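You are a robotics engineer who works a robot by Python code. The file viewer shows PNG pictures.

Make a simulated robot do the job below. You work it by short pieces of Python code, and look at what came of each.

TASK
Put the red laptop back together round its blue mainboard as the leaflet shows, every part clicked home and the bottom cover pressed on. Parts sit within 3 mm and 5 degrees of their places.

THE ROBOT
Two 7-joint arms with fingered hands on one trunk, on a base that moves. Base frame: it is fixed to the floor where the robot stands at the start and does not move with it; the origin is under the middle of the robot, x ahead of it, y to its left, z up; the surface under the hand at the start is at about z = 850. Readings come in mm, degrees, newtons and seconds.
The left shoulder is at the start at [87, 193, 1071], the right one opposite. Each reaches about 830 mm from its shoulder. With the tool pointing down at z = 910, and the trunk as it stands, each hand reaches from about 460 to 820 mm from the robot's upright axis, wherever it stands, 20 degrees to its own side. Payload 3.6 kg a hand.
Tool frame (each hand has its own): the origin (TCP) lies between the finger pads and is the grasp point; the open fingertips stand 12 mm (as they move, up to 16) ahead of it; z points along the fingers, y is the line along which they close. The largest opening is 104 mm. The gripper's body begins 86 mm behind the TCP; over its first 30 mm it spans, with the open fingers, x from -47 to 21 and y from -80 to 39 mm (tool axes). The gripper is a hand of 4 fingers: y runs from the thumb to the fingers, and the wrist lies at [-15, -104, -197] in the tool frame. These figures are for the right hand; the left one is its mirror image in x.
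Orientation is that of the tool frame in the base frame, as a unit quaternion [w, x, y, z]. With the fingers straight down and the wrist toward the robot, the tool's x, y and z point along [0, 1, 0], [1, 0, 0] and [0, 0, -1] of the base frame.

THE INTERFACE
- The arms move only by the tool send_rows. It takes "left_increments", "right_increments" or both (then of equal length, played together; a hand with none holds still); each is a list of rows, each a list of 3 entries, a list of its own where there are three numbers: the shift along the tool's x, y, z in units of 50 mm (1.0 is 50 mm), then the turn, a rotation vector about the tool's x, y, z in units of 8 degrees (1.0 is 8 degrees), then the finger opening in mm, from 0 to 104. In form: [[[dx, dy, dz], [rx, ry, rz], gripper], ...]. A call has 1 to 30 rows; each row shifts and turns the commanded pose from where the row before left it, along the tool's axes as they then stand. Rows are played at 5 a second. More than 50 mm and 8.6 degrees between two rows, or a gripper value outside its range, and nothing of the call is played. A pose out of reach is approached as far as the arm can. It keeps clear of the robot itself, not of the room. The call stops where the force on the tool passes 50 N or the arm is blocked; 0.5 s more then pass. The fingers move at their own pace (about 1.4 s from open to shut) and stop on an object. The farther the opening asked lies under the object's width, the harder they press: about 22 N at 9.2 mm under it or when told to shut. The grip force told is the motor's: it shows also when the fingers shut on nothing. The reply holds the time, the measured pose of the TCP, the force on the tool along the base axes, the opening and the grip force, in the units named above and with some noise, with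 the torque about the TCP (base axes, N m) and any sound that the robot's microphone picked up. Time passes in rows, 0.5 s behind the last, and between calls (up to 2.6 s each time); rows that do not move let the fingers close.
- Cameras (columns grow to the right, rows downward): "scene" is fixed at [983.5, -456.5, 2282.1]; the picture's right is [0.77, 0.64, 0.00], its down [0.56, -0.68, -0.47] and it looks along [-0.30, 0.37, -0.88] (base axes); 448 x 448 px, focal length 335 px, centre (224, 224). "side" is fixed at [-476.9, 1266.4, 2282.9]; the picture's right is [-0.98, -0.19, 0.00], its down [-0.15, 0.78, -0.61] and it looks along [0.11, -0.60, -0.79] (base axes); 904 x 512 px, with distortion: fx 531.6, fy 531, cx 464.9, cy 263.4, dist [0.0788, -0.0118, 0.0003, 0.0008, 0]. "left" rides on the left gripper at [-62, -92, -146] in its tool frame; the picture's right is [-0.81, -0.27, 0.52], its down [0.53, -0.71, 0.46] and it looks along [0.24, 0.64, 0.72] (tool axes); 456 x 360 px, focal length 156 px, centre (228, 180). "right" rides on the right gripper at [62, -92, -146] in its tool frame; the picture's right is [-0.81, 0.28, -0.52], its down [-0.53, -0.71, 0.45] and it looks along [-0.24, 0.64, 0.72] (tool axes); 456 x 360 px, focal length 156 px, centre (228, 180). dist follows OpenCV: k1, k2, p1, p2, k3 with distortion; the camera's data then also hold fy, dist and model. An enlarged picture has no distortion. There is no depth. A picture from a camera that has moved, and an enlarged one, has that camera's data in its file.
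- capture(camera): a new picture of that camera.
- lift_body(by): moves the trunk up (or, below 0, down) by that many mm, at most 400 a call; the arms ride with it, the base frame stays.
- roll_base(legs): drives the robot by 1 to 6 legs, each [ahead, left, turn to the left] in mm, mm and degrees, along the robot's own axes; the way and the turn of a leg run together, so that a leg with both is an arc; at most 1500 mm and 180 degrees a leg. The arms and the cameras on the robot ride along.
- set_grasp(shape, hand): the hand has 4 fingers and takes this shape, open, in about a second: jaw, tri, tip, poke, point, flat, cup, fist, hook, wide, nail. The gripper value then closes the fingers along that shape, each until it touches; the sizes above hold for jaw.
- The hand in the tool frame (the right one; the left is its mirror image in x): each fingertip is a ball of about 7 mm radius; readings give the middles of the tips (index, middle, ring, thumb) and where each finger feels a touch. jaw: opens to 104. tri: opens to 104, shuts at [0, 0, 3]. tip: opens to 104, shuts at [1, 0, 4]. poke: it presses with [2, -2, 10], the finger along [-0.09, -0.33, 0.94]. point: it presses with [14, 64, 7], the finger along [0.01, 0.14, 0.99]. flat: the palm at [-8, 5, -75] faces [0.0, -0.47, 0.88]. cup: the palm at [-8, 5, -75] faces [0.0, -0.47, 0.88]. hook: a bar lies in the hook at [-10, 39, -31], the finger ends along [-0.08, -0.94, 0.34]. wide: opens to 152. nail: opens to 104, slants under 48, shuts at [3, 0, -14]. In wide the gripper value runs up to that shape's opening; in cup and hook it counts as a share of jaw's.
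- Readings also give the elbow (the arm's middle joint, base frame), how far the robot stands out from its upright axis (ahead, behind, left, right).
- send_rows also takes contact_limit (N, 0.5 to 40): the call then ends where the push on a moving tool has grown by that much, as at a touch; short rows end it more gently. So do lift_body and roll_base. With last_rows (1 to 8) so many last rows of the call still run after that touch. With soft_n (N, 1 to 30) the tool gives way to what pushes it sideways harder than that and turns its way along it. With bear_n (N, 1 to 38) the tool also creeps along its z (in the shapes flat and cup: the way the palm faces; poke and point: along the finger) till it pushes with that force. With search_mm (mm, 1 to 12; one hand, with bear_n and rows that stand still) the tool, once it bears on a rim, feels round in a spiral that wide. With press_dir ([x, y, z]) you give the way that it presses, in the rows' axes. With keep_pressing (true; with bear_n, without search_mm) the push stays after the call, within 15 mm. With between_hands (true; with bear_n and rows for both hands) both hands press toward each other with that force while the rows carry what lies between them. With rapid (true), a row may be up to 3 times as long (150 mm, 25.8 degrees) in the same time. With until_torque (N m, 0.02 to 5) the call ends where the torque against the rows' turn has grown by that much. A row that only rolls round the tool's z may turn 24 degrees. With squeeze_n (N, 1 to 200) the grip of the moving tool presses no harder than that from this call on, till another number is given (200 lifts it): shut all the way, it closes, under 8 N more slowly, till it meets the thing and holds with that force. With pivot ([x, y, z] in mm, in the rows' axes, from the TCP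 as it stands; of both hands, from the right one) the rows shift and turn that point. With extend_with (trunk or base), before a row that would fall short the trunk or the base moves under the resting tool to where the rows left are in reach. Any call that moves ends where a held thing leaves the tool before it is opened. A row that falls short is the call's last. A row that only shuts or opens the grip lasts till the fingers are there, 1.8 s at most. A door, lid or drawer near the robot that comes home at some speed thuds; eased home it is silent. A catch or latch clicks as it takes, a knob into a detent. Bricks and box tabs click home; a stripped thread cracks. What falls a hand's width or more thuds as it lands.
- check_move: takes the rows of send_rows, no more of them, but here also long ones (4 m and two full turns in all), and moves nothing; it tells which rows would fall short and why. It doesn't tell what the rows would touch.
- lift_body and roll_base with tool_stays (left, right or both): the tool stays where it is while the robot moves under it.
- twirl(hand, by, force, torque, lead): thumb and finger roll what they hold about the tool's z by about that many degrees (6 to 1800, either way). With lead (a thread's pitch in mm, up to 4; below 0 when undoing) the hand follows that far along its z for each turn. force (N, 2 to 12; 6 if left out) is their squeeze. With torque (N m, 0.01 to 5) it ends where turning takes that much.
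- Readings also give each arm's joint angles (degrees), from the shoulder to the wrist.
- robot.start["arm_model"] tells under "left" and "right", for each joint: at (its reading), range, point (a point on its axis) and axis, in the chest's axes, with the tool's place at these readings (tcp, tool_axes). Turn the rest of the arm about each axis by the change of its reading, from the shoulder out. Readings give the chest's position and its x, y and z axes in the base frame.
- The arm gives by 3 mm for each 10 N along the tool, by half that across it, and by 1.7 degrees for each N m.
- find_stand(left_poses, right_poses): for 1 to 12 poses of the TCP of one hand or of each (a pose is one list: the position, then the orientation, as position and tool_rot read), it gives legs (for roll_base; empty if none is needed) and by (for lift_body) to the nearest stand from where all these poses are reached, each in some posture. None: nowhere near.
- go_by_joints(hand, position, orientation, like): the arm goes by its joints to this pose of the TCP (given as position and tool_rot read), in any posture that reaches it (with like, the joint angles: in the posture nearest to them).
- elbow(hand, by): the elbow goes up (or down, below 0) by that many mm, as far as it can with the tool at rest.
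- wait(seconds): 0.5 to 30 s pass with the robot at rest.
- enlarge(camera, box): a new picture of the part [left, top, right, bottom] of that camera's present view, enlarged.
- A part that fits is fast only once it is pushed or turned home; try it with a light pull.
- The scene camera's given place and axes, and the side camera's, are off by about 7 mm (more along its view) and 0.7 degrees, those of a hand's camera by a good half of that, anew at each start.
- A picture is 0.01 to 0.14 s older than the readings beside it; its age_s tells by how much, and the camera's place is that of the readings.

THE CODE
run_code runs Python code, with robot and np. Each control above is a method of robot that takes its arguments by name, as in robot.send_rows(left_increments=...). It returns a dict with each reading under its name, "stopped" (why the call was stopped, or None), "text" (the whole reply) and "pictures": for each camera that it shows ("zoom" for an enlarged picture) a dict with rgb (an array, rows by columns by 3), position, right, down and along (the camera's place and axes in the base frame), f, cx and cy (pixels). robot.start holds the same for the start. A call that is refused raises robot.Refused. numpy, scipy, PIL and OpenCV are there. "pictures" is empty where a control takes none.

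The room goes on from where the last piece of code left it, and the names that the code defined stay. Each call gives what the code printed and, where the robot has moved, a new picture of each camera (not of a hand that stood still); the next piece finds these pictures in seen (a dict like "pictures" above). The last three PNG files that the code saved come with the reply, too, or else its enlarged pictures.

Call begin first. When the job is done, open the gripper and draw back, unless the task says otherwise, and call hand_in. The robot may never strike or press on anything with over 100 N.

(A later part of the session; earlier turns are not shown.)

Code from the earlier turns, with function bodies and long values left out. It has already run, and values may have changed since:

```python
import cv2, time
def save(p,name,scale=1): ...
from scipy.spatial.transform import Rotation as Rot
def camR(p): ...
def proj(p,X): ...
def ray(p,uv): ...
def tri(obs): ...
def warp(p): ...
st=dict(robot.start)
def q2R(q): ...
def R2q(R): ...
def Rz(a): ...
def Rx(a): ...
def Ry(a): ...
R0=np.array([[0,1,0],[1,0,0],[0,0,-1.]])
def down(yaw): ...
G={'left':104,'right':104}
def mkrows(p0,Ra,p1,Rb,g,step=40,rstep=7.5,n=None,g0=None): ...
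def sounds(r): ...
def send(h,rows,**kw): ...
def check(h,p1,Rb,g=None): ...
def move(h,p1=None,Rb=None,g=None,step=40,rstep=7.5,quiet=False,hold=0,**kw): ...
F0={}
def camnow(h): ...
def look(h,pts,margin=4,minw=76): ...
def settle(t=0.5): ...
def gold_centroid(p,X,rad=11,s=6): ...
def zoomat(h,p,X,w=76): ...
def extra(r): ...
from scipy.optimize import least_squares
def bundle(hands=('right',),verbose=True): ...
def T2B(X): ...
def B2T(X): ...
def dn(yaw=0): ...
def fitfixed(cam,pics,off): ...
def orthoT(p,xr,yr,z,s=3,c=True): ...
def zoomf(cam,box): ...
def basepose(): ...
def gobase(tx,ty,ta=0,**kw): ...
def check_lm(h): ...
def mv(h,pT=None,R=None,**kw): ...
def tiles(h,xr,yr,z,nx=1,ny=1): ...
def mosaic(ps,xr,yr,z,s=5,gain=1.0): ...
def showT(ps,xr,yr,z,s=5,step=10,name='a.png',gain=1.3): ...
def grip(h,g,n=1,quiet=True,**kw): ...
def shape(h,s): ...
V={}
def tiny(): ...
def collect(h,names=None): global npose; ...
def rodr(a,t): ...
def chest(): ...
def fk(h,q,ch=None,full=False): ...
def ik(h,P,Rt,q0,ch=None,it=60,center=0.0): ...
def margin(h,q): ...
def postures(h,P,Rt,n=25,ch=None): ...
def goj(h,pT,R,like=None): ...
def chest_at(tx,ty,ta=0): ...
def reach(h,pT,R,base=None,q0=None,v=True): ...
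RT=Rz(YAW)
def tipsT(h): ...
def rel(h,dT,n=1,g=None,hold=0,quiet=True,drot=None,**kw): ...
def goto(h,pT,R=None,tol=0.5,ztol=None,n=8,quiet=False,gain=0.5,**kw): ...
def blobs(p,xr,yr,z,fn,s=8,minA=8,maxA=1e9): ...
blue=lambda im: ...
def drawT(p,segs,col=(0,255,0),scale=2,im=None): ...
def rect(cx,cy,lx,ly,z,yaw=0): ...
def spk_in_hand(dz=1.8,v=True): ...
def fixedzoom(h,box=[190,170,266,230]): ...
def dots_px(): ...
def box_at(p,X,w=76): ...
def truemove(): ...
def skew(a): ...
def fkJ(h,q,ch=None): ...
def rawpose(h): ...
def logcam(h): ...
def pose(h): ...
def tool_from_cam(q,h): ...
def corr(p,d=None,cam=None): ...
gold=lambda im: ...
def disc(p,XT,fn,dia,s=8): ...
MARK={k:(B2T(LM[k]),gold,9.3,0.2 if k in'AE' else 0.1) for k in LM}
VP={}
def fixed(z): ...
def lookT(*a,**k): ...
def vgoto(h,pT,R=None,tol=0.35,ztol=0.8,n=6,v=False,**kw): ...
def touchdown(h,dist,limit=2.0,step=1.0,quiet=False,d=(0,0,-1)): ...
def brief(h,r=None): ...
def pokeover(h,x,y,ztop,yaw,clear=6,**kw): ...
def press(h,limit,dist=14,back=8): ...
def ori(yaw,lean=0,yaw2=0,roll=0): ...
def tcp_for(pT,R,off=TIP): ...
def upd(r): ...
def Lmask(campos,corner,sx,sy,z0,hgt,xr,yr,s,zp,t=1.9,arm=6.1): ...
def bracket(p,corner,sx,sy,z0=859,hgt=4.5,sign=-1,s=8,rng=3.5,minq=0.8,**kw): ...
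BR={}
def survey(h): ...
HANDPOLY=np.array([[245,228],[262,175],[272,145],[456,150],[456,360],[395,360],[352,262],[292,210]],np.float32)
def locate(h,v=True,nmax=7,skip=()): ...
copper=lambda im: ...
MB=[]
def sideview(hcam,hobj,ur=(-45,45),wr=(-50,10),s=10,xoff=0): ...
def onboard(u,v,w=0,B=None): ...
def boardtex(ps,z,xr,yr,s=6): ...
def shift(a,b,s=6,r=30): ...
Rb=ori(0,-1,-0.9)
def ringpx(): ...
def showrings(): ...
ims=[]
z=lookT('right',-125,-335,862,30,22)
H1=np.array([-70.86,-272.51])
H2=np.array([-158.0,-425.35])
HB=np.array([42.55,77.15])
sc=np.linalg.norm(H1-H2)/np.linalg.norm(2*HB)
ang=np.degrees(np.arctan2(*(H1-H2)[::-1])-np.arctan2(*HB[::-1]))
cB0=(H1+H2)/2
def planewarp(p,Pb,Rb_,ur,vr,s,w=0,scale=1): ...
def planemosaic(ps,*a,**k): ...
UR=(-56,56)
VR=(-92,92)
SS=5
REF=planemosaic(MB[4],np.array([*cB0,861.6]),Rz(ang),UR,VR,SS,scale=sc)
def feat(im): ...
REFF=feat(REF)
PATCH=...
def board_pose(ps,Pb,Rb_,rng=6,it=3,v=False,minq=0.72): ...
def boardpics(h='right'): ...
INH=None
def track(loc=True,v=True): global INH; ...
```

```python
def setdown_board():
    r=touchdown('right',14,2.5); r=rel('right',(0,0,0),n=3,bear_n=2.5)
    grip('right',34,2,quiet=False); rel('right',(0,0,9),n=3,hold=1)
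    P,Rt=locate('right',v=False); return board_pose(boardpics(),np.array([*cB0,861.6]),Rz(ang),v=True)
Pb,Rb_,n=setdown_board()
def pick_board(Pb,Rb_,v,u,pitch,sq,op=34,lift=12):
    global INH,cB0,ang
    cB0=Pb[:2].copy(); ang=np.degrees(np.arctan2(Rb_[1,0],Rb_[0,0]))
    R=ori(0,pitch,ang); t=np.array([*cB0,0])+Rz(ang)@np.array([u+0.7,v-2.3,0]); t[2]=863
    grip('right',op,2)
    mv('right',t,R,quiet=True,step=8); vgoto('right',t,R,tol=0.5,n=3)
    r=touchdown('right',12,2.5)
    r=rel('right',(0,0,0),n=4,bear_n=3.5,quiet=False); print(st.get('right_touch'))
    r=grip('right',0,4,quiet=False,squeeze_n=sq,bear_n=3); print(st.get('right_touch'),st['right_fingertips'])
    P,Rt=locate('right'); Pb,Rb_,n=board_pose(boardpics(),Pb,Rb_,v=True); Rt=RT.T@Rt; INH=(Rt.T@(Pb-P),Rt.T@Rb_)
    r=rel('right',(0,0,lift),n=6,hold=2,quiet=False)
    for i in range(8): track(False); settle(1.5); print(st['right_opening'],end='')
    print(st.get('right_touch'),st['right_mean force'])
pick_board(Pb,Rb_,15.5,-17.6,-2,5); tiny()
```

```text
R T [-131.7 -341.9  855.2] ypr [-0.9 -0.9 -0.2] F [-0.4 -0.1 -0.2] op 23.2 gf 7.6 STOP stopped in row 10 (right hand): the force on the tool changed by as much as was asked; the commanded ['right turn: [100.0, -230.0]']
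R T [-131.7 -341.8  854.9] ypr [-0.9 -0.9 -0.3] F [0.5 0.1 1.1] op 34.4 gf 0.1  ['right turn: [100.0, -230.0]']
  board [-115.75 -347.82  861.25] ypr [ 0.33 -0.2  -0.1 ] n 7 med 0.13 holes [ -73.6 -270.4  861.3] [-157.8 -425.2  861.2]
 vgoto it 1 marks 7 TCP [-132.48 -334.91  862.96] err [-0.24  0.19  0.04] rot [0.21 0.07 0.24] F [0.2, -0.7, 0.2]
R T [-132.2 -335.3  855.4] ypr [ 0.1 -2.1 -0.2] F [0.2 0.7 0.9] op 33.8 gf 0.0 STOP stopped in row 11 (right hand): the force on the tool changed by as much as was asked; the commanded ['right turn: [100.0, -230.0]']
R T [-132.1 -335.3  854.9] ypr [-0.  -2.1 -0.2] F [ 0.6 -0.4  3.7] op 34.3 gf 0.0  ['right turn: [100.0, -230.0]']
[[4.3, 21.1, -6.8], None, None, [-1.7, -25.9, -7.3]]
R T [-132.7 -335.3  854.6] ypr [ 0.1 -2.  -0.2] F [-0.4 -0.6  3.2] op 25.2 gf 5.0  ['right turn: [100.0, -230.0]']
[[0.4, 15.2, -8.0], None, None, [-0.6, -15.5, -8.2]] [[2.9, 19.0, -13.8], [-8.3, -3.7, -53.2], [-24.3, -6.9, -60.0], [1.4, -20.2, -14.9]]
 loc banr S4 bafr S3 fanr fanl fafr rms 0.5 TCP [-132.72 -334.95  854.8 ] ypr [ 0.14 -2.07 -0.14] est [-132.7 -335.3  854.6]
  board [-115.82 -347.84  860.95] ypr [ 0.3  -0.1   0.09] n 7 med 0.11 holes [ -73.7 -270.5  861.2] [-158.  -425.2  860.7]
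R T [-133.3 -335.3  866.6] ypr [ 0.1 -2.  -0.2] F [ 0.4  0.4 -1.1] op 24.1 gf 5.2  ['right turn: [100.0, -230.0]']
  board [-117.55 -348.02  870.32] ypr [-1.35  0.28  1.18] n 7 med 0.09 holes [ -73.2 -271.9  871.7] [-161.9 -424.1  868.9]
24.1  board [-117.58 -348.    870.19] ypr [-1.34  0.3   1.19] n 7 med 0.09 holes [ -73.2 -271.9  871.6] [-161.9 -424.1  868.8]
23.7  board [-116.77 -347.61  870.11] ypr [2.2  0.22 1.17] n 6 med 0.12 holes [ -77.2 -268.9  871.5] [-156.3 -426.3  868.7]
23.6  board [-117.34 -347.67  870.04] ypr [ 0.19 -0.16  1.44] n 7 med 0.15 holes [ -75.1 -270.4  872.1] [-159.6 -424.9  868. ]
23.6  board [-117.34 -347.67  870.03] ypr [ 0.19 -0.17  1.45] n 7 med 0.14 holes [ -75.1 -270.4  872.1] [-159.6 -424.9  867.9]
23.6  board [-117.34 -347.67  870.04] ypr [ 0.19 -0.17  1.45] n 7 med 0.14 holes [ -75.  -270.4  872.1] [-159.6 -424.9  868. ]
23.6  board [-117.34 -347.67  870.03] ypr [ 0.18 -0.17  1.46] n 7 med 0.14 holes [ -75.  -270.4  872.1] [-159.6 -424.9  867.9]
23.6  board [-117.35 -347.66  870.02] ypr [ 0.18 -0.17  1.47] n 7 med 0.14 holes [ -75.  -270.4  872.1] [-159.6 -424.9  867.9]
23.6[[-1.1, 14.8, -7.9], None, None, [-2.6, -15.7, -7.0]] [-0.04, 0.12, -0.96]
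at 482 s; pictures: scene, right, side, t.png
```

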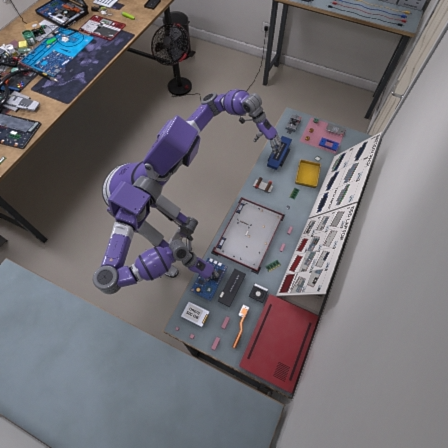

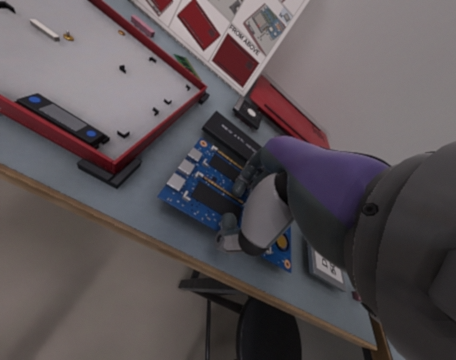

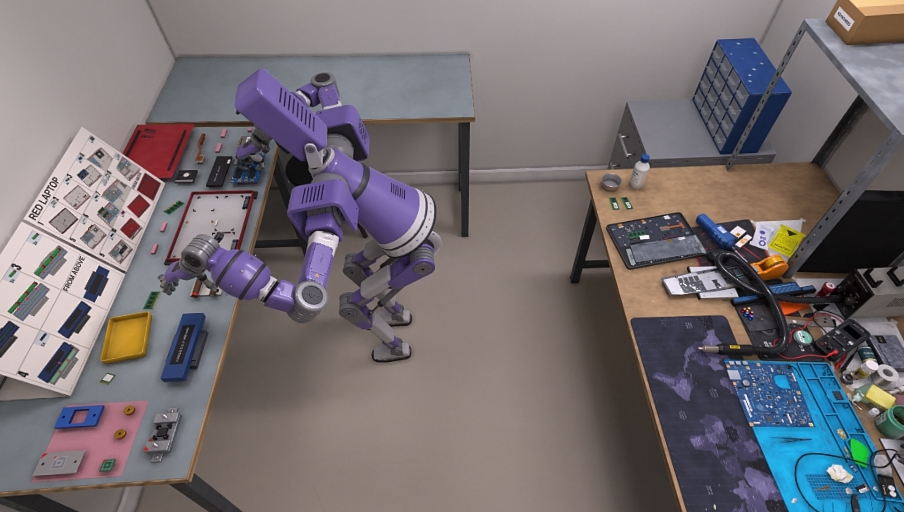

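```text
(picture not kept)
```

```python
def smooth(h,pT,R=None,vmax=12,g=None,n=None,**kw):
    p,Ra=pose(h); P=T2B(pT); R=Ra if R is None else R; g=G[h] if g is None else g
    a=np.linalg.norm(Rot.from_matrix(Ra.T@R).as_rotvec(degrees=True))
    if n is None: n=int(min(30,max(4,np.ceil(max(np.linalg.norm(P-p)/vmax,a/5.0)*1.57))))
    s=(1-np.cos(np.linspace(0,np.pi,n+1)))/2; rv=Rot.from_matrix(Ra.T@R).as_rotvec(); rows=[]
    for i in range(n):
        Ri=Ra@Rot.from_rotvec(rv*s[i]).as_matrix(); Rj=Ra@Rot.from_rotvec(rv*s[i+1]).as_matrix()
        rows+=mkrows(p+(P-p)*s[i],Ri,p+(P-p)*s[i+1],Rj,g,n=1)
    r=send(h,rows,**kw); brief(h,r); return r
P,Pb,Rb_=track(); print(INH[0],P)
smooth('right',[P[0],P[1],880],n=8)
P,Pb,Rb_=track(); print(INH[0],P)
off=Pb-P
r=smooth('right',[-off[0]-2,-off[1],880],n=30)
P,Pb,Rb_=track(); print(INH[0],P,VP['right']['n']); tiny()
```

```text
board [-115.83 -347.7   870.37] ypr [ 0.21 -0.22  1.46] n 7 med 0.14 holes [ -73.6 -270.4  872.5] [-158.1 -425.   868.2]
[-13.22  16.92  -4.44] [-132.6  -334.52  865.27]
R T [-131.9 -334.7  879.8] ypr [ 0.  -2.  -0.2] F [-0.4  0.9 -1.1] op 23.9 gf 5.5  ['right turn: [120.0, -230.0]']
  board [-114.68 -347.36  884.32] ypr [0.98 0.99 1.7 ] n 6 med 0.15 holes [ -73.4 -269.5  885.9] [-155.9 -425.2  882.8]
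[-13.22  17.17  -4.25] [-131.71 -334.18  879.43]
R T [-21.4  14.5 882.1] ypr [ 0.5 -2.3  0. ] F [ 0.2  0.1 -0.8] op 23.9 gf 5.4  ['right turn: [70.0, -130.0]']
  board [ -3.44   0.28 887.13] ypr [1.47 0.84 3.01] n 7 med 0.07 holes [ 37.2  78.4 890.6] [-44.  -77.8 883.7]
[-13.18  17.3   -3.84] [-20.68  13.32 882.63] 7
at 490 s; pictures: scene, right, side, t.png
```

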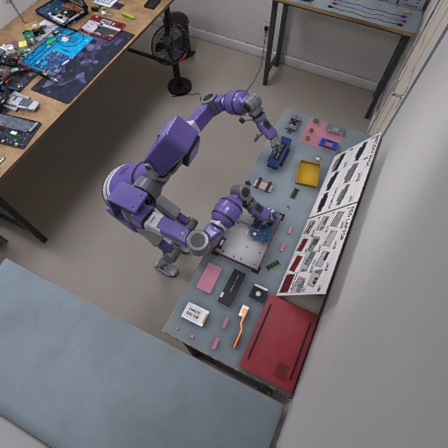

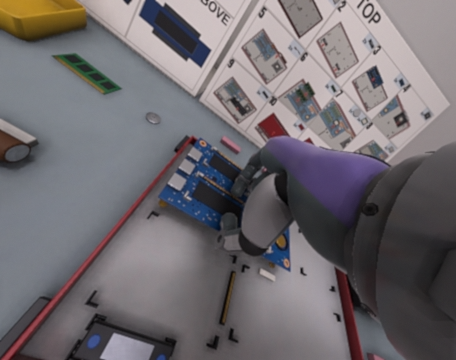

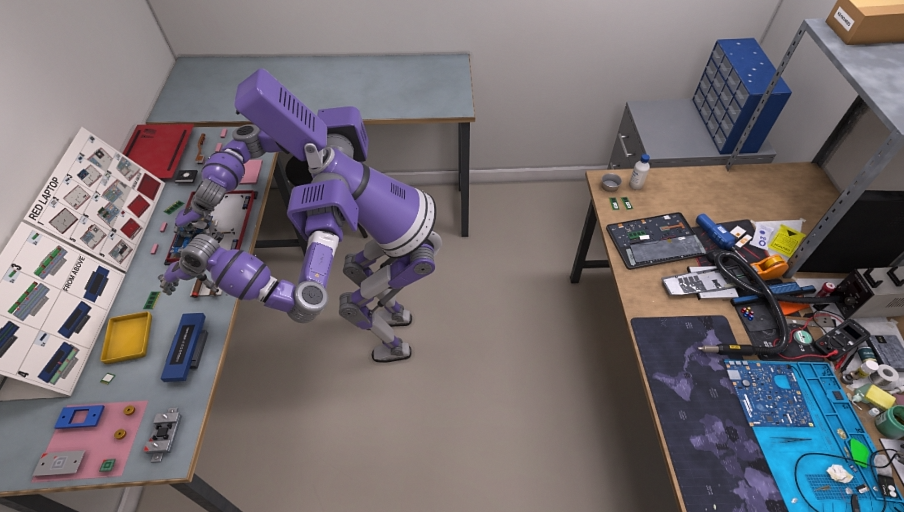

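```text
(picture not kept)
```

```python
def servo_board(z,tol=0.5,n=5,xy=(0,0)):
    for i in range(n+1):
        P,Pb,Rb_=track()
        h1=Rb_@[*HB,0]+Pb; h2=Rb_@[*-HB,0]+Pb
        e=max(np.linalg.norm(h1[:2]-HB-xy),np.linalg.norm(h2[:2]+HB-xy))
        if (e<tol and abs(Pb[2]-z)<1 and abs(h1[2]-h2[2])<2) or i==n: break
        rv=Rot.from_matrix(Rb_.T).as_rotvec(degrees=True)
        Pn=np.array([*xy,z])+Rb_.T@(P-Pb); d=Pn-P; gn=1 if np.linalg.norm(d)>2 else 0.8
        r=rel('right',d*gn,n=max(2,int(np.linalg.norm(d)/2.5)),drot=rv*gn,hold=1,contact_limit=3)
        if r['stopped']: break
    return P,Pb,Rb_,e
P,Pb,Rb_,e=servo_board(876,tol=1.0,n=2)
P,Pb,Rb_,e=servo_board(870.5,tol=0.7,n=5); print(e,INH[0])
ps=boardpics(); save(np.hstack([p['rgb'] for p in ps]),'a.png',1.8)
```

```text
board [ -3.44   0.28 887.13] ypr [1.47 0.84 3.01] n 7 med 0.08 holes [ 37.2  78.4 890.6] [-44.  -77.8 883.7]
  board [ -0.55  -0.32 875.86] ypr [-2.13 -0.49  1.13] n 7 med 0.1 holes [ 44.8  75.2 877.7] [-45.9 -75.8 874. ]
  board [ -0.38  -0.24 875.6 ] ypr [-0.72 -0.16  0.22] n 7 med 0.07 holes [ 43.1  76.4 876. ] [-43.9 -76.8 875.2]
  board [ -0.38  -0.24 875.59] ypr [-0.72 -0.16  0.22] n 7 med 0.08 holes [ 43.1  76.4 876. ] [-43.9 -76.8 875.2]
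  board [ -0.94   0.71 870.62] ypr [ 1.29 -0.29  0.21] n 7 med 0.1 holes [ 39.9  78.8 871.1] [-41.7 -77.4 870.1]
  board [  0.83  -0.35 870.84] ypr [ 0.43 -0.14 -0.25] n 7 med 0.08 holes [ 42.8  77.1 870.6] [-41.1 -77.8 871.1]
  board [  0.26   0.62 870.37] ypr [-0.04  0.07  0.19] n 7 med 0.09 holes [ 42.9  77.7 870.6] [-42.3 -76.5 870.2]
0.686773703062411 [-13.14  16.8   -3.62]
at 495 s; pictures: scene, right, side, a.png
```

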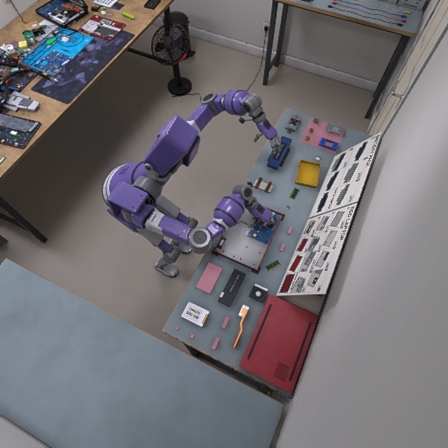

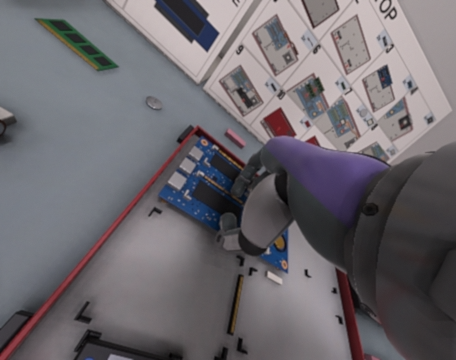

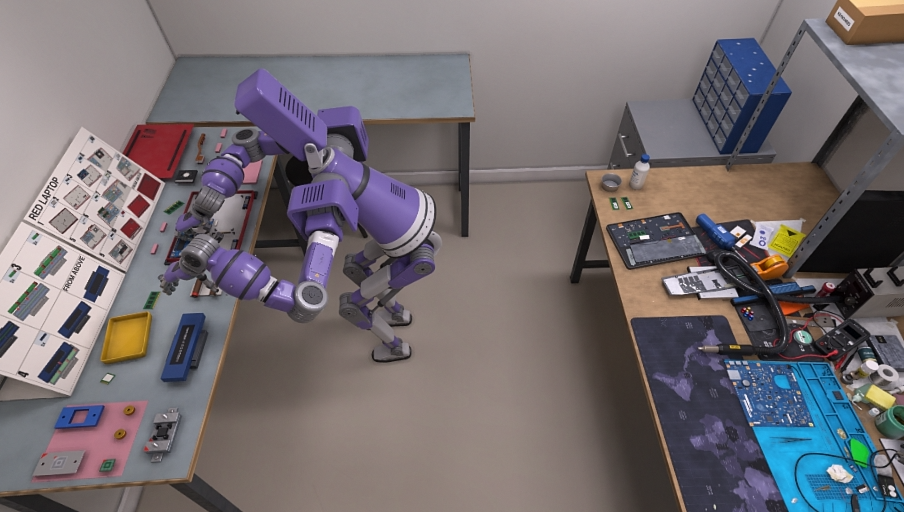

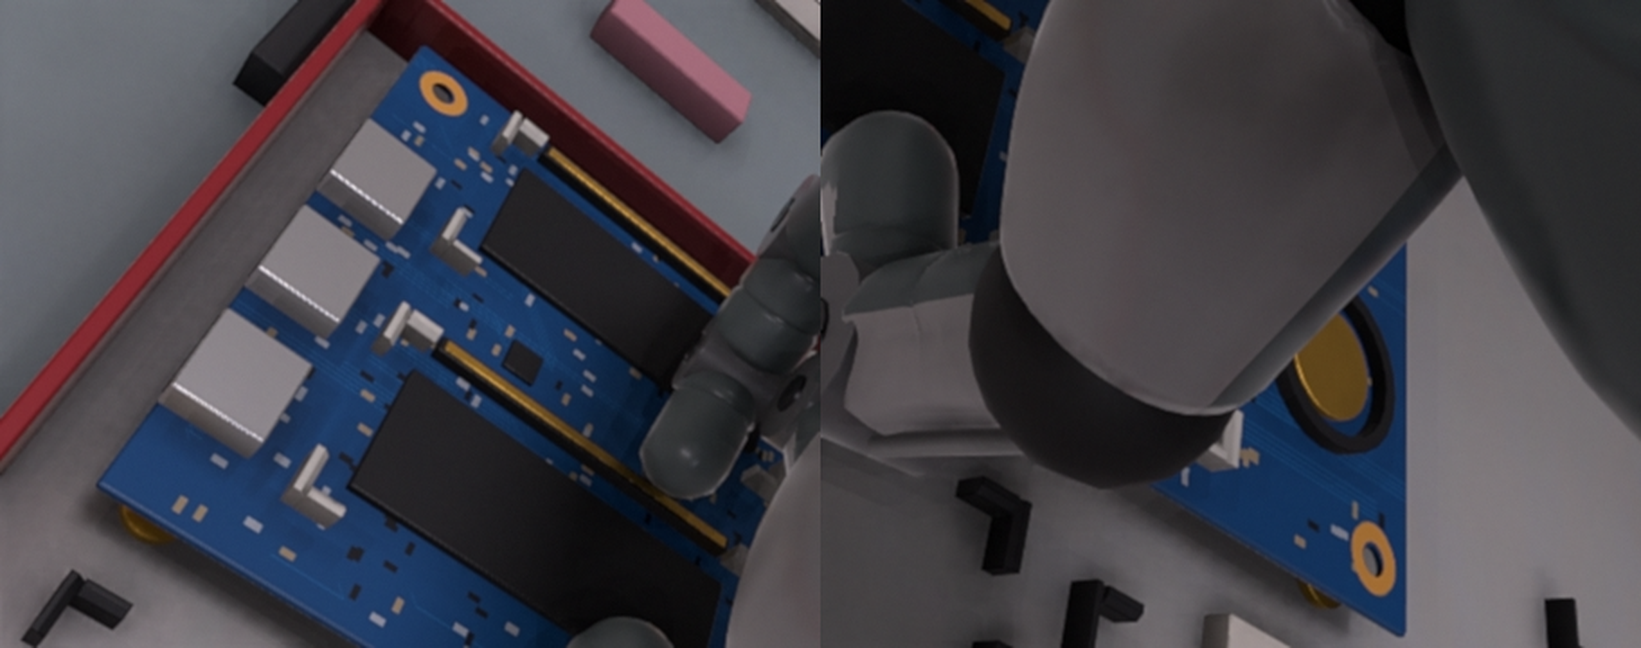

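```python
r=rel('right',(-0.1,-0.4,-4),n=4,contact_limit=2,quiet=False); P,Pb,Rb_=track()
if not r['stopped']:
    r=touchdown('right',7,2.5); P,Pb,Rb_=track()
print(INH[0],st.get('right_touch'))
ps=boardpics(); save(np.hstack([p['rgb'] for p in ps]),'a.png',1.8)
```

```text
R T [-16.9  12.9 860.2] ypr [ 0.1 -2.1 -4. ] F [ 1.8  0.8 -1. ] op 23.6 gf 5.1  ['right turn: [60.0, -130.0]']
  board [ -0.74  -0.41 865.1 ] ypr [ 0.06  0.33 -0.02] n 7 med 0.15 holes [ 41.7  76.8 864.8] [-43.2 -77.6 865.4]
R T [-17.8  13.9 857. ] ypr [ 0.2 -2.  -4. ] F [-0.7  0.3 -0.2] op 23.4 gf 5.5 STOP stopped in row 6 (right hand): the force on the tool changed by as much as was asked; the commanded  ['right turn: [70.0, -120.0]']
  board [ -0.69  -0.28 862.64] ypr [ 0.1   0.09 -0.07] n 7 med 0.11 holes [ 41.7  76.9 862.5] [-43.1 -77.5 862.8]
[-13.13  16.81  -3.73] [[-1.3, 14.2, -8.1], None, None, [-1.9, -14.5, -6.1]]
at 498 s; pictures: scene, right, side, a.png
```

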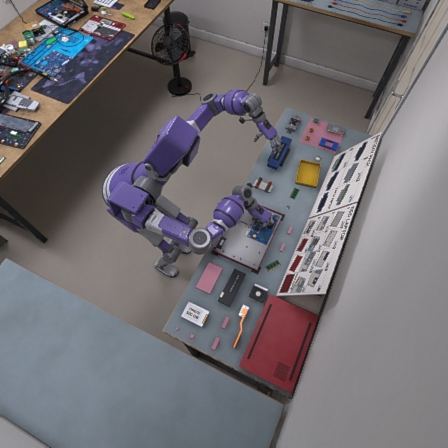

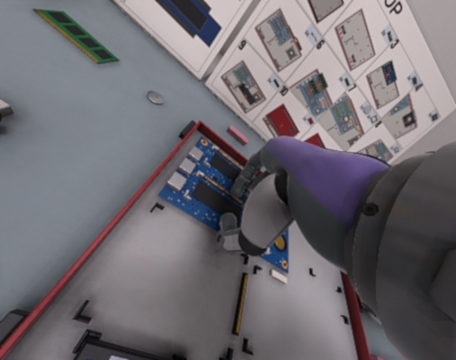

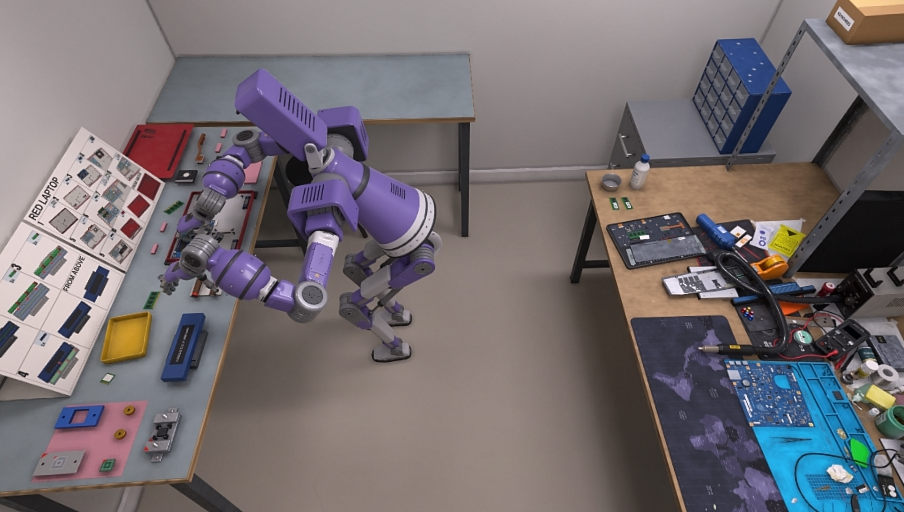

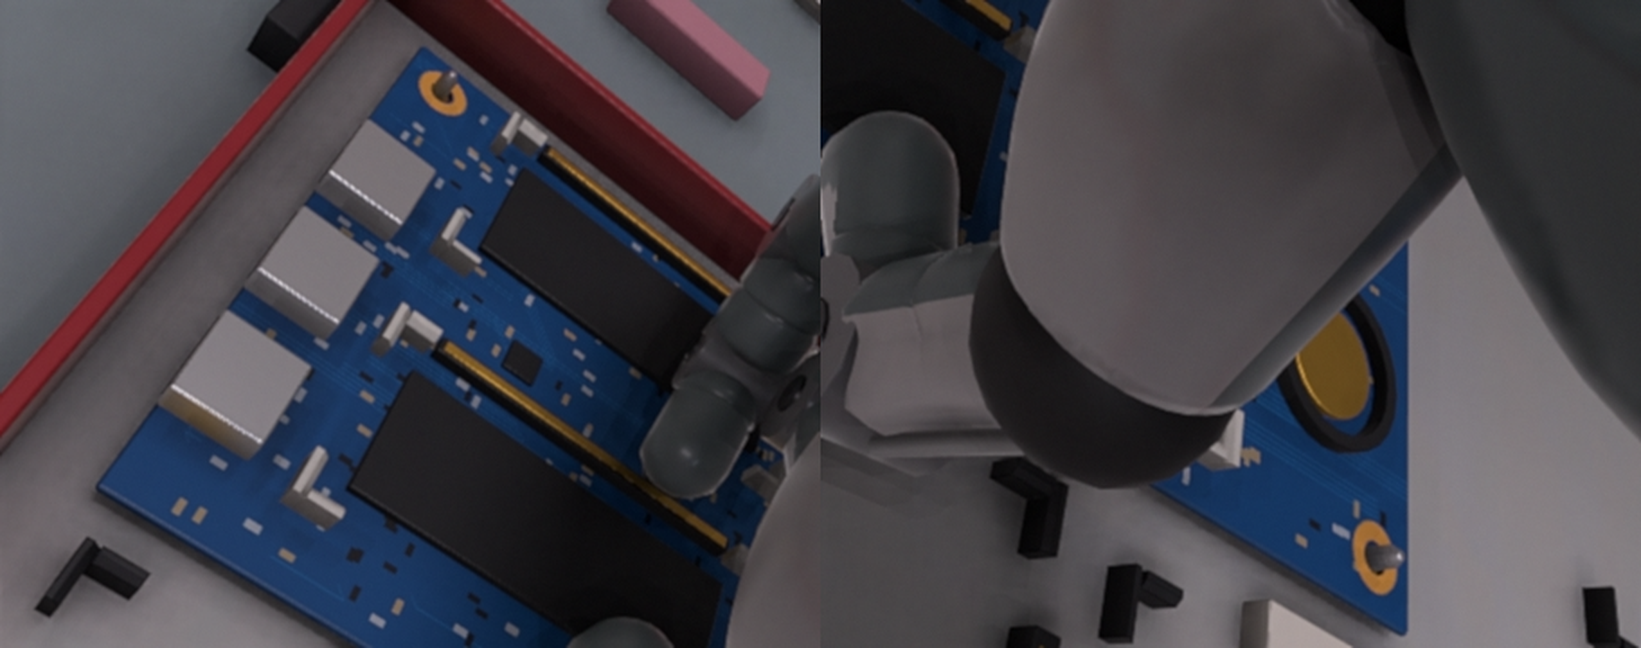

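```python
grip('right',34,2,quiet=False,squeeze_n=8); rel('right',(0,0,15),n=3); mv('right',[0,-10,905],dn(0),quiet=True)
for k in 'ABCDE': MARK.pop(k,None)
shape('right','poke'); G['right']=0
pokeover('right',14,-14,862.5,0); r=press('right',15)
```

```text
R T [-17.7  13.8 857.2] ypr [ 0.2 -2.1 -4. ] F [0.9 0.5 1.6] op 33.6 gf 0.0  ['right turn: [70.0, -120.0]']
R T [ 12.9 -16.4 872.9] ypr [ 0.  -0.3  0.1] F [-0.5 -2.1 11.7] op 0.0 gf 0.0  ['right turn: [70.0, -110.0]', 'heard: snap']
at 510 s; pictures: scene, right, side
```

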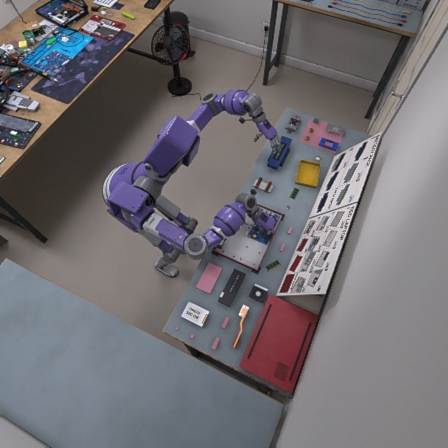

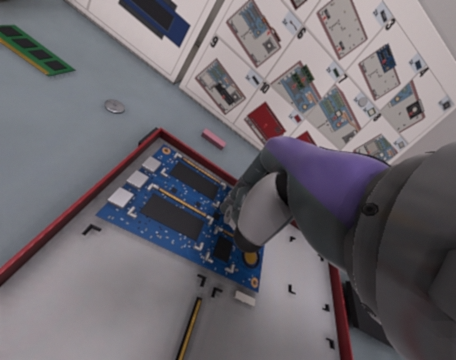

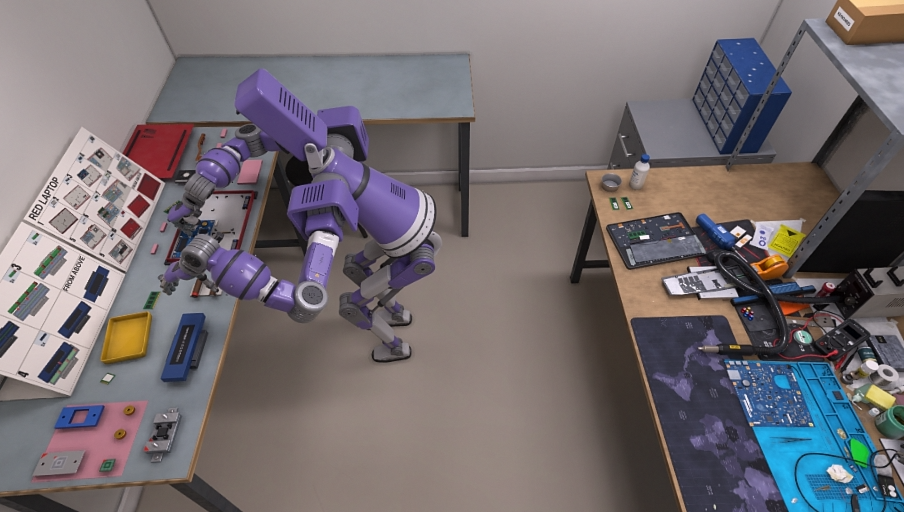

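```python
mv('right',[40,-70,930],dn(0),hold=1,quiet=True); locate('right')
SB=tiles('right',(-56,56),(-92,92),863,2,2)
Pb,Rb_,n=board_pose(SB,np.array([0,0,862.5]),np.eye(3),v=True); print(B2T(corr(SB[0])['position']))
showT(SB,(-65,65),(-100,100),862.4,8,5)
mv('right',[-40,-150,930],dn(15),hold=1,quiet=True); locate('right')
SB2=tiles('right',(-56,56),(-92,92),863,2,2)
board_pose(SB2,np.array([0,0,862.5]),np.eye(3),v=True); print(B2T(corr(SB2[0])['position']))
showT(SB2,(-65,65),(-100,100),862.4,8,5,name='b.png');
```

```text
loc drfr bafl fanl fanr fafr bafr rms 0.25 TCP [ 38.91 -70.54 931.61] ypr [ 0.25  0.11 -0.21] est [ 38.7 -71.1 931. ]
  board [ -0.11  -0.28 862.88] ypr [ 0.23 -0.04 -0.1 ] n 28 med 0.07 holes [ 42.1  77.  862.8] [-42.3 -77.6 863. ]
[ -53.23   -8.65 1075.08]
 loc S3 fanl banr S4 bafr banl bafl rms 0.29 TCP [ -41.02 -148.45  928.83] ypr [14.89 -0.08 -0.1 ] est [ -41.2 -149.6  928.7]
  board [ -0.06  -0.48 863.18] ypr [ 0.2  -0.04  0.07] n 36 med 0.09 holes [ 42.2  76.8 863.3] [-42.3 -77.8 863.1]
[-146.18 -112.24 1072.13]
at 512 s; pictures: scene, right, side, a.png, b.png
```

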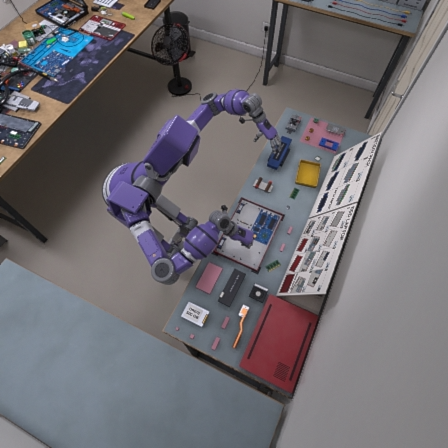

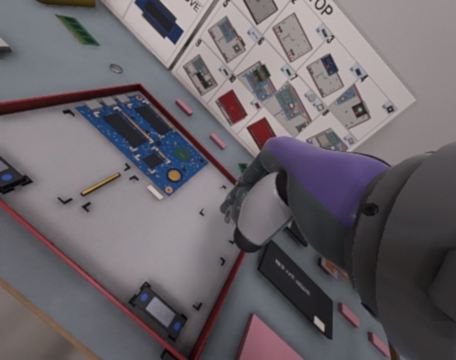

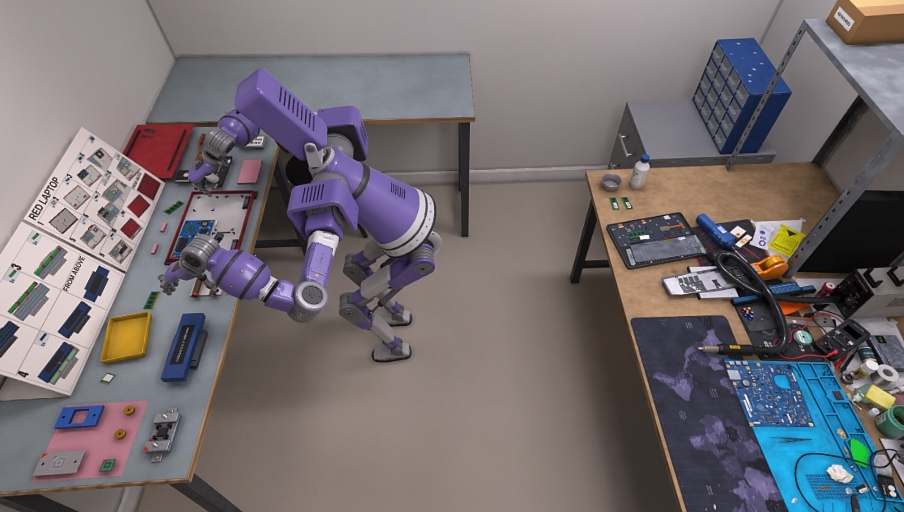

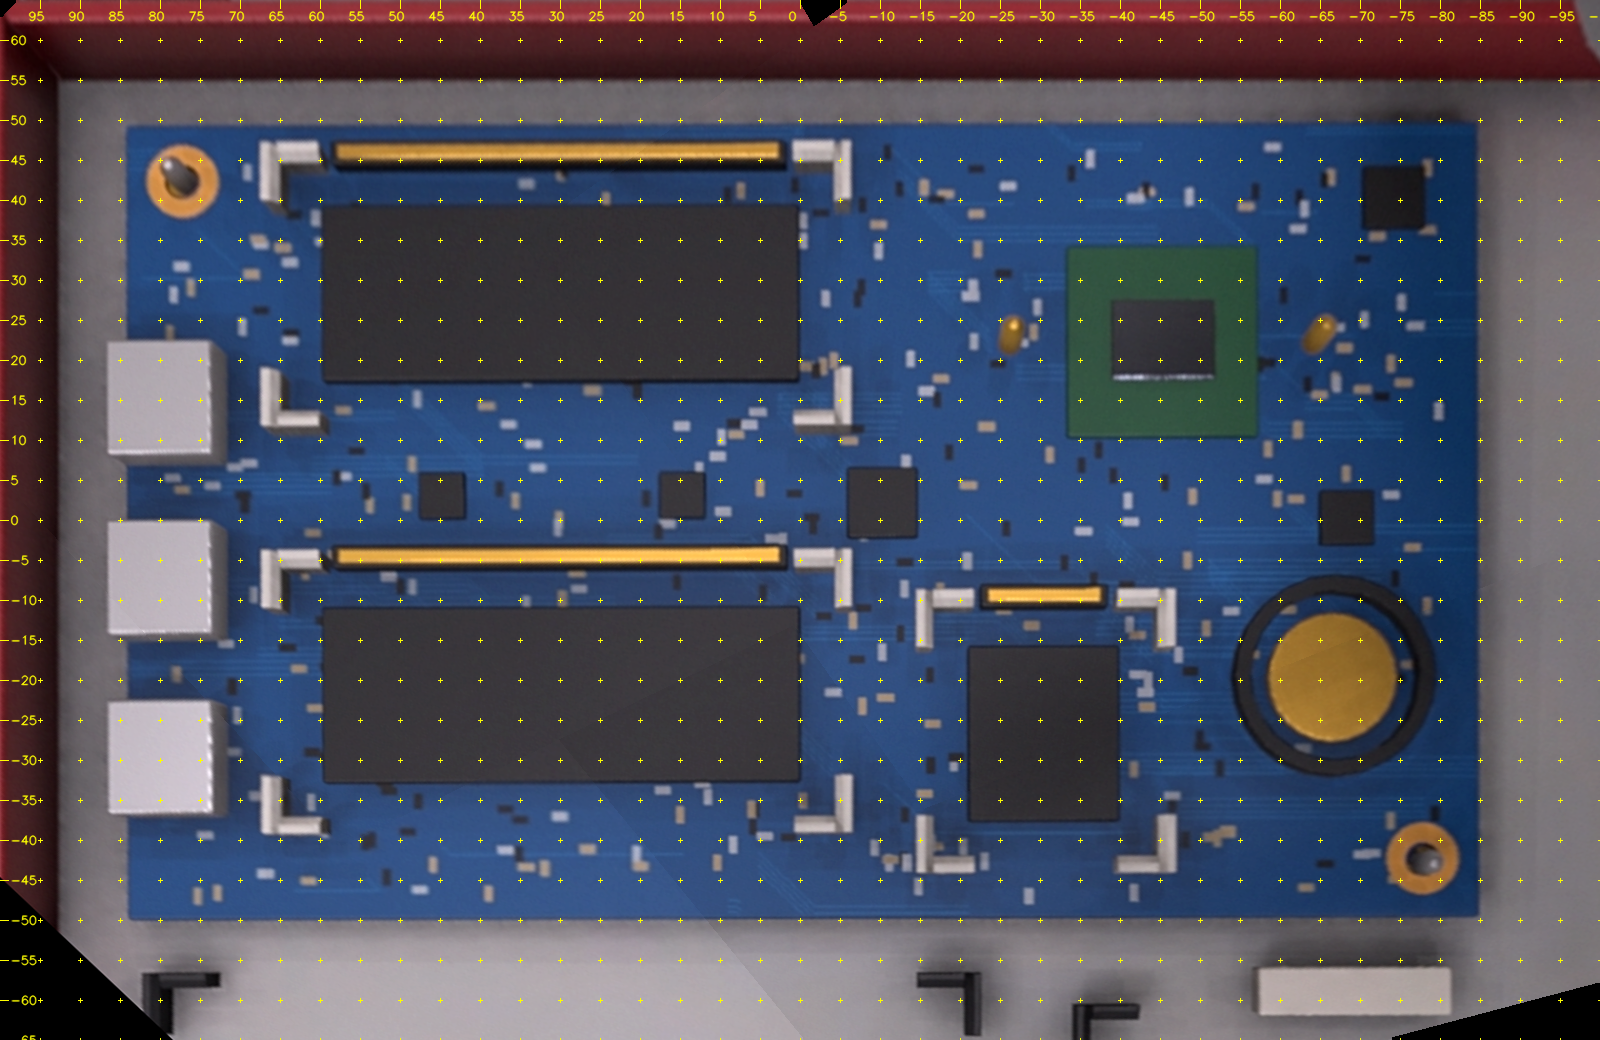

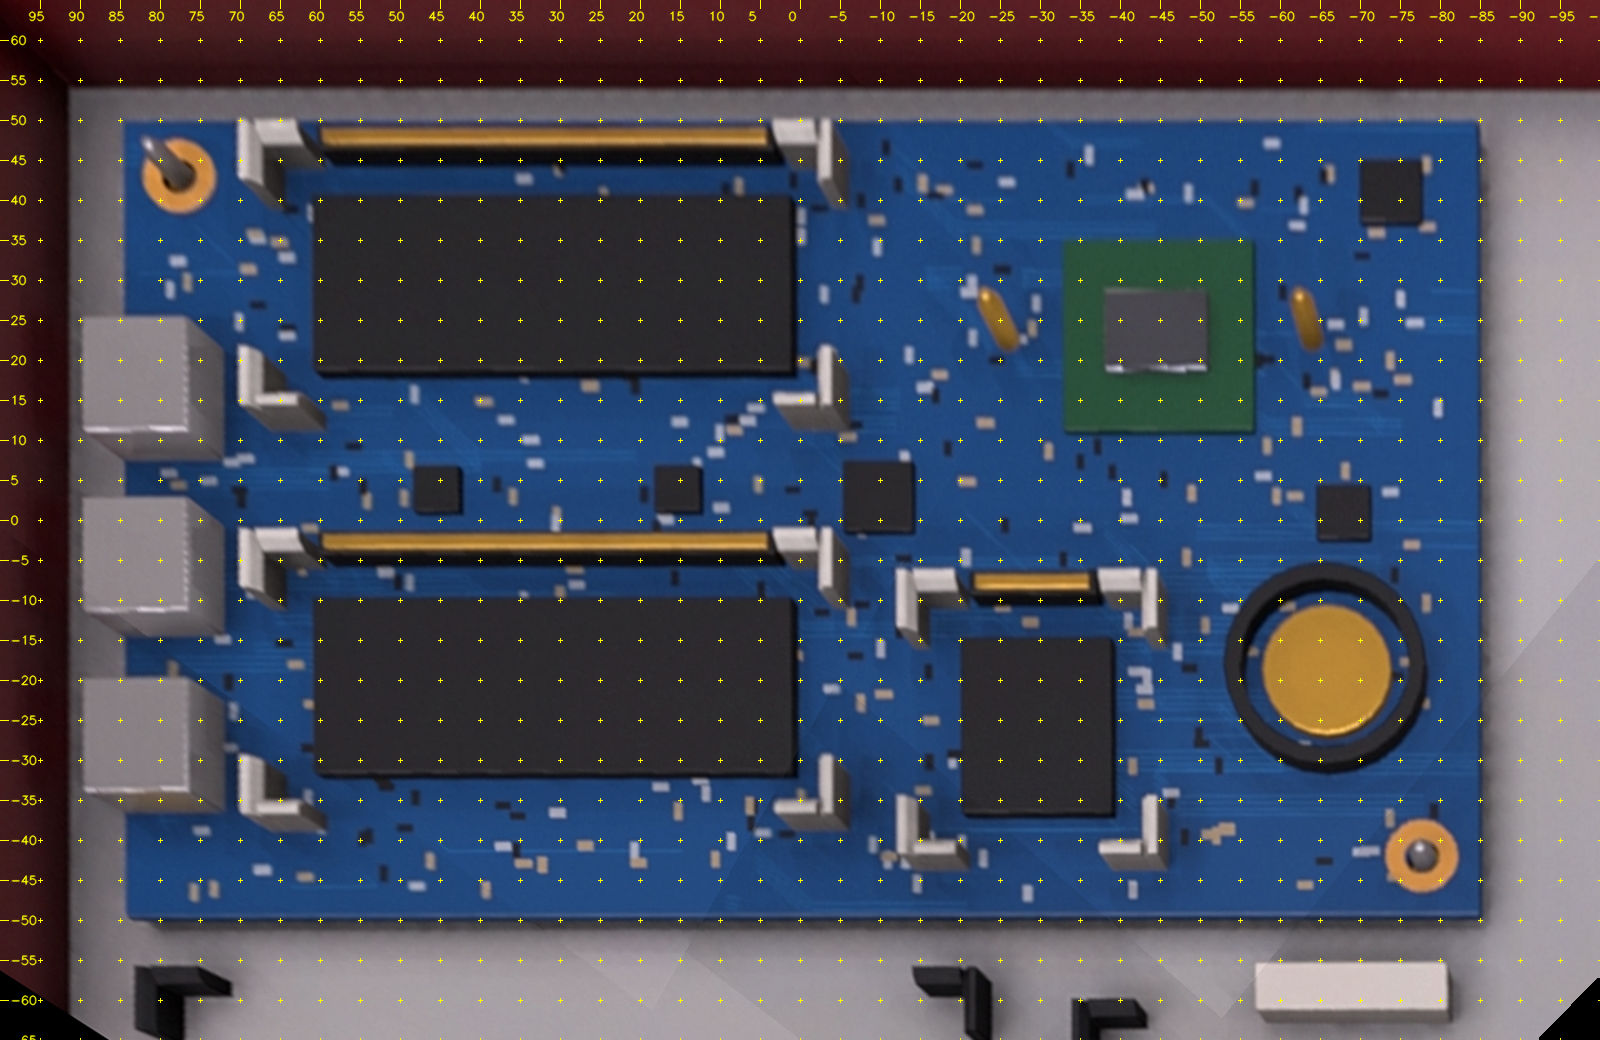

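```python
BP=np.array([-0.1,-0.35,863.0]);BRt=Rz(0.2)
def patch_obs(p,names=None,r_=3.0):
    im,m=planewarp(p,BP,BRt,(UR[0]-8,UR[1]+8),(VR[0]-8,VR[1]+8),SS); F=feat(im); out=[]
    for u,v_,hw in PATCH[2:]:
        i=int((UR[1]-u)*SS);j=int((VR[1]-v_)*SS);h=hw*SS;r=int(r_*SS);o=8*SS
        if not m[i+o-h:i+o+h,j+o-h:j+o+h].all(): continue
        res=cv2.matchTemplate(F[i+o-h-r:i+o+h+r,j+o-h-r:j+o+h+r],REFF[i-h:i+h,j-h:j+h],cv2.TM_CCOEFF_NORMED); a,b=np.unravel_index(res.argmax(),res.shape)
        if res[a,b]<0.78 or a in(0,2*r) or b in(0,2*r): continue
        da=0.5*(res[a-1,b]-res[a+1,b])/(res[a-1,b]-2*res[a,b]+res[a+1,b]); db=0.5*(res[a,b-1]-res[a,b+1])/(res[a,b-1]-2*res[a,b]+res[a,b+1])
        out.append(((u,v_),np.array([u,v_,0.])@BRt.T+BP,np.array([u-(a+da-r)/SS,v_-(b+db-r)/SS,0])@BRt.T+BP))
    return out
USEBOARD=[True]
def locate(h,v=True,nmax=6,skip=()):
    c=camnow(h); c=dict(c); c['cam']=h; q0=corr(c); obs=[]; cp=B2T(q0['position'])
    cand=[(k,MARK[k][0]) for k in MARK]+[(k,BR[k][0]) for k in BR]
    tp=B2T(pose(h)[0])
    cand.sort(key=lambda a:np.linalg.norm(a[1][:2]-(cp[:2]+tp[:2])/2))
    def vis(XT):
        d=XT-cp
        if -d[2]/np.linalg.norm(d)<0.42: return False
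        uv=proj(q0,T2B(XT)); u=uv[0] if h=='right' else 456-uv[0]
        return cv2.pointPolygonTest(HANDPOLY,(float(u),float(uv[1])),False)<=0
    nb=0
    if USEBOARD[0] and np.linalg.norm(cp-BP)<340:
        seen_=set()
        for XT in([-20,50,863],[25,50,863],[25,-40,863],[-25,-50,863]):
            XT=np.array(XT,float)
            if not vis(XT): continue
            z=zoomat(h,q0,T2B(XT))
            if z is None: continue
            for key,X,P in patch_obs(z):
                if key in seen_: continue
                seen_.add(key); nb+=1; obs.append(('',T2B(X),ray(corr(z),proj(corr(z),T2B(P)))@camR(q0).T,0.2))
    for k,XT in cand:
        if len(obs)-nb>=(nmax if nb<4 else 3): break
        if any(k.startswith(s_) for s_ in skip) or not vis(XT): continue
        z=zoomat(h,q0,T2B(XT))
        if z is None: continue
        if k in MARK: P=disc(z,XT,*MARK[k][1:3]); sg=MARK[k][3]; X=XT
        else:
            P,ql=bracket(z,*BR[k],minq=0.88); sg=0.15; X=XT
        if P is not None: obs.append((k,T2B(X),ray(corr(z),proj(corr(z),T2B(P)))@camR(q0).T,sg))
    R0_=camR(q0); p0_=np.asarray(q0['position'])
    def res(x):
        R=Rot.from_rotvec(x[3:],degrees=True).as_matrix()@R0_; out=[]
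        for k,X,dc,sg in obs: out+=list(np.cross(R@(X-p0_-x[:3]),dc)/sg)
        return np.array(out+list(x[:3]/0.7)+list(x[3:]/0.09))
    s=least_squares(res,np.zeros(6),loss='soft_l1',f_scale=1.5); x=s.x
    R=Rot.from_rotvec(x[3:],degrees=True).as_matrix()@R0_
    fix=dict(position=p0_+x[:3],right=R[0],down=R[1],along=R[2])
    P,Rt=tool_from_cam(fix,h); VP[h]=dict(fix=fix,P=P,R=Rt,key=tuple(c['position']),n=len(obs))
    if v: print(' loc',nb,' '.join(o[0] for o in obs if o[0]),'rms',round(float(np.sqrt(np.mean(s.fun[:-6]**2))),2) if obs else None,'TCP',np.round(B2T(P),2),'ypr',np.round(Rot.from_matrix(RT.T@Rt@R0.T).as_euler('ZYX',degrees=True),2),'est',np.round(B2T(pose(h)[0]),1))
    return B2T(P),Rt
locate('right')
mv('right',[-40,-200,980],dn(15),quiet=True)
gobase(-520,-170,0)
shape('right','tri')
mv('right',[60,-420,940],dn(10),hold=1,quiet=True); locate('right')
V['fan2']=[lookT('right',105,-311,868,42)]; print(B2T(corr(V['fan2'][0])['position']))
mv('right',[150,-300,950],dn(90),hold=1,quiet=True); locate('right')
V['fan3']=[lookT('right',105,-311,868,42)]; print(B2T(corr(V['fan3'][0])['position']))
ims=[showT(p,(60,150),(-355,-265),868,7,5,name=None,gain=1.6) for p in(V['fan2'],V['fan3'],F0['cC'])]
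save(np.hstack(ims),'a.png')
```

```text
loc 17 S3 fanl banr rms 0.18 TCP [ -41.03 -148.35  928.8 ] ypr [14.91 -0.06 -0.12] est [ -41.2 -149.6  928.7]
base (array([-516.63, -168.56]), 0.25) None [] [597.0, 283.0, 567.0, 470.0]
 loc 0 fafr rms 0.08 TCP [  60.4  -420.84  940.33] ypr [10.31  0.08  0.21] est [  61.1 -421.4  939.8]
[ -41.01 -377.04 1084.21]
 loc 0 fafr fanr fafl bafr fanl bafl rms 0.32 TCP [ 149.1  -298.87  948.65] ypr [89.84  0.03 -0.08] est [ 149.5 -300.1  949.7]
[  86.86 -390.77 1092.13]
at 520 s; pictures: scene, right, left, side, a.png
```

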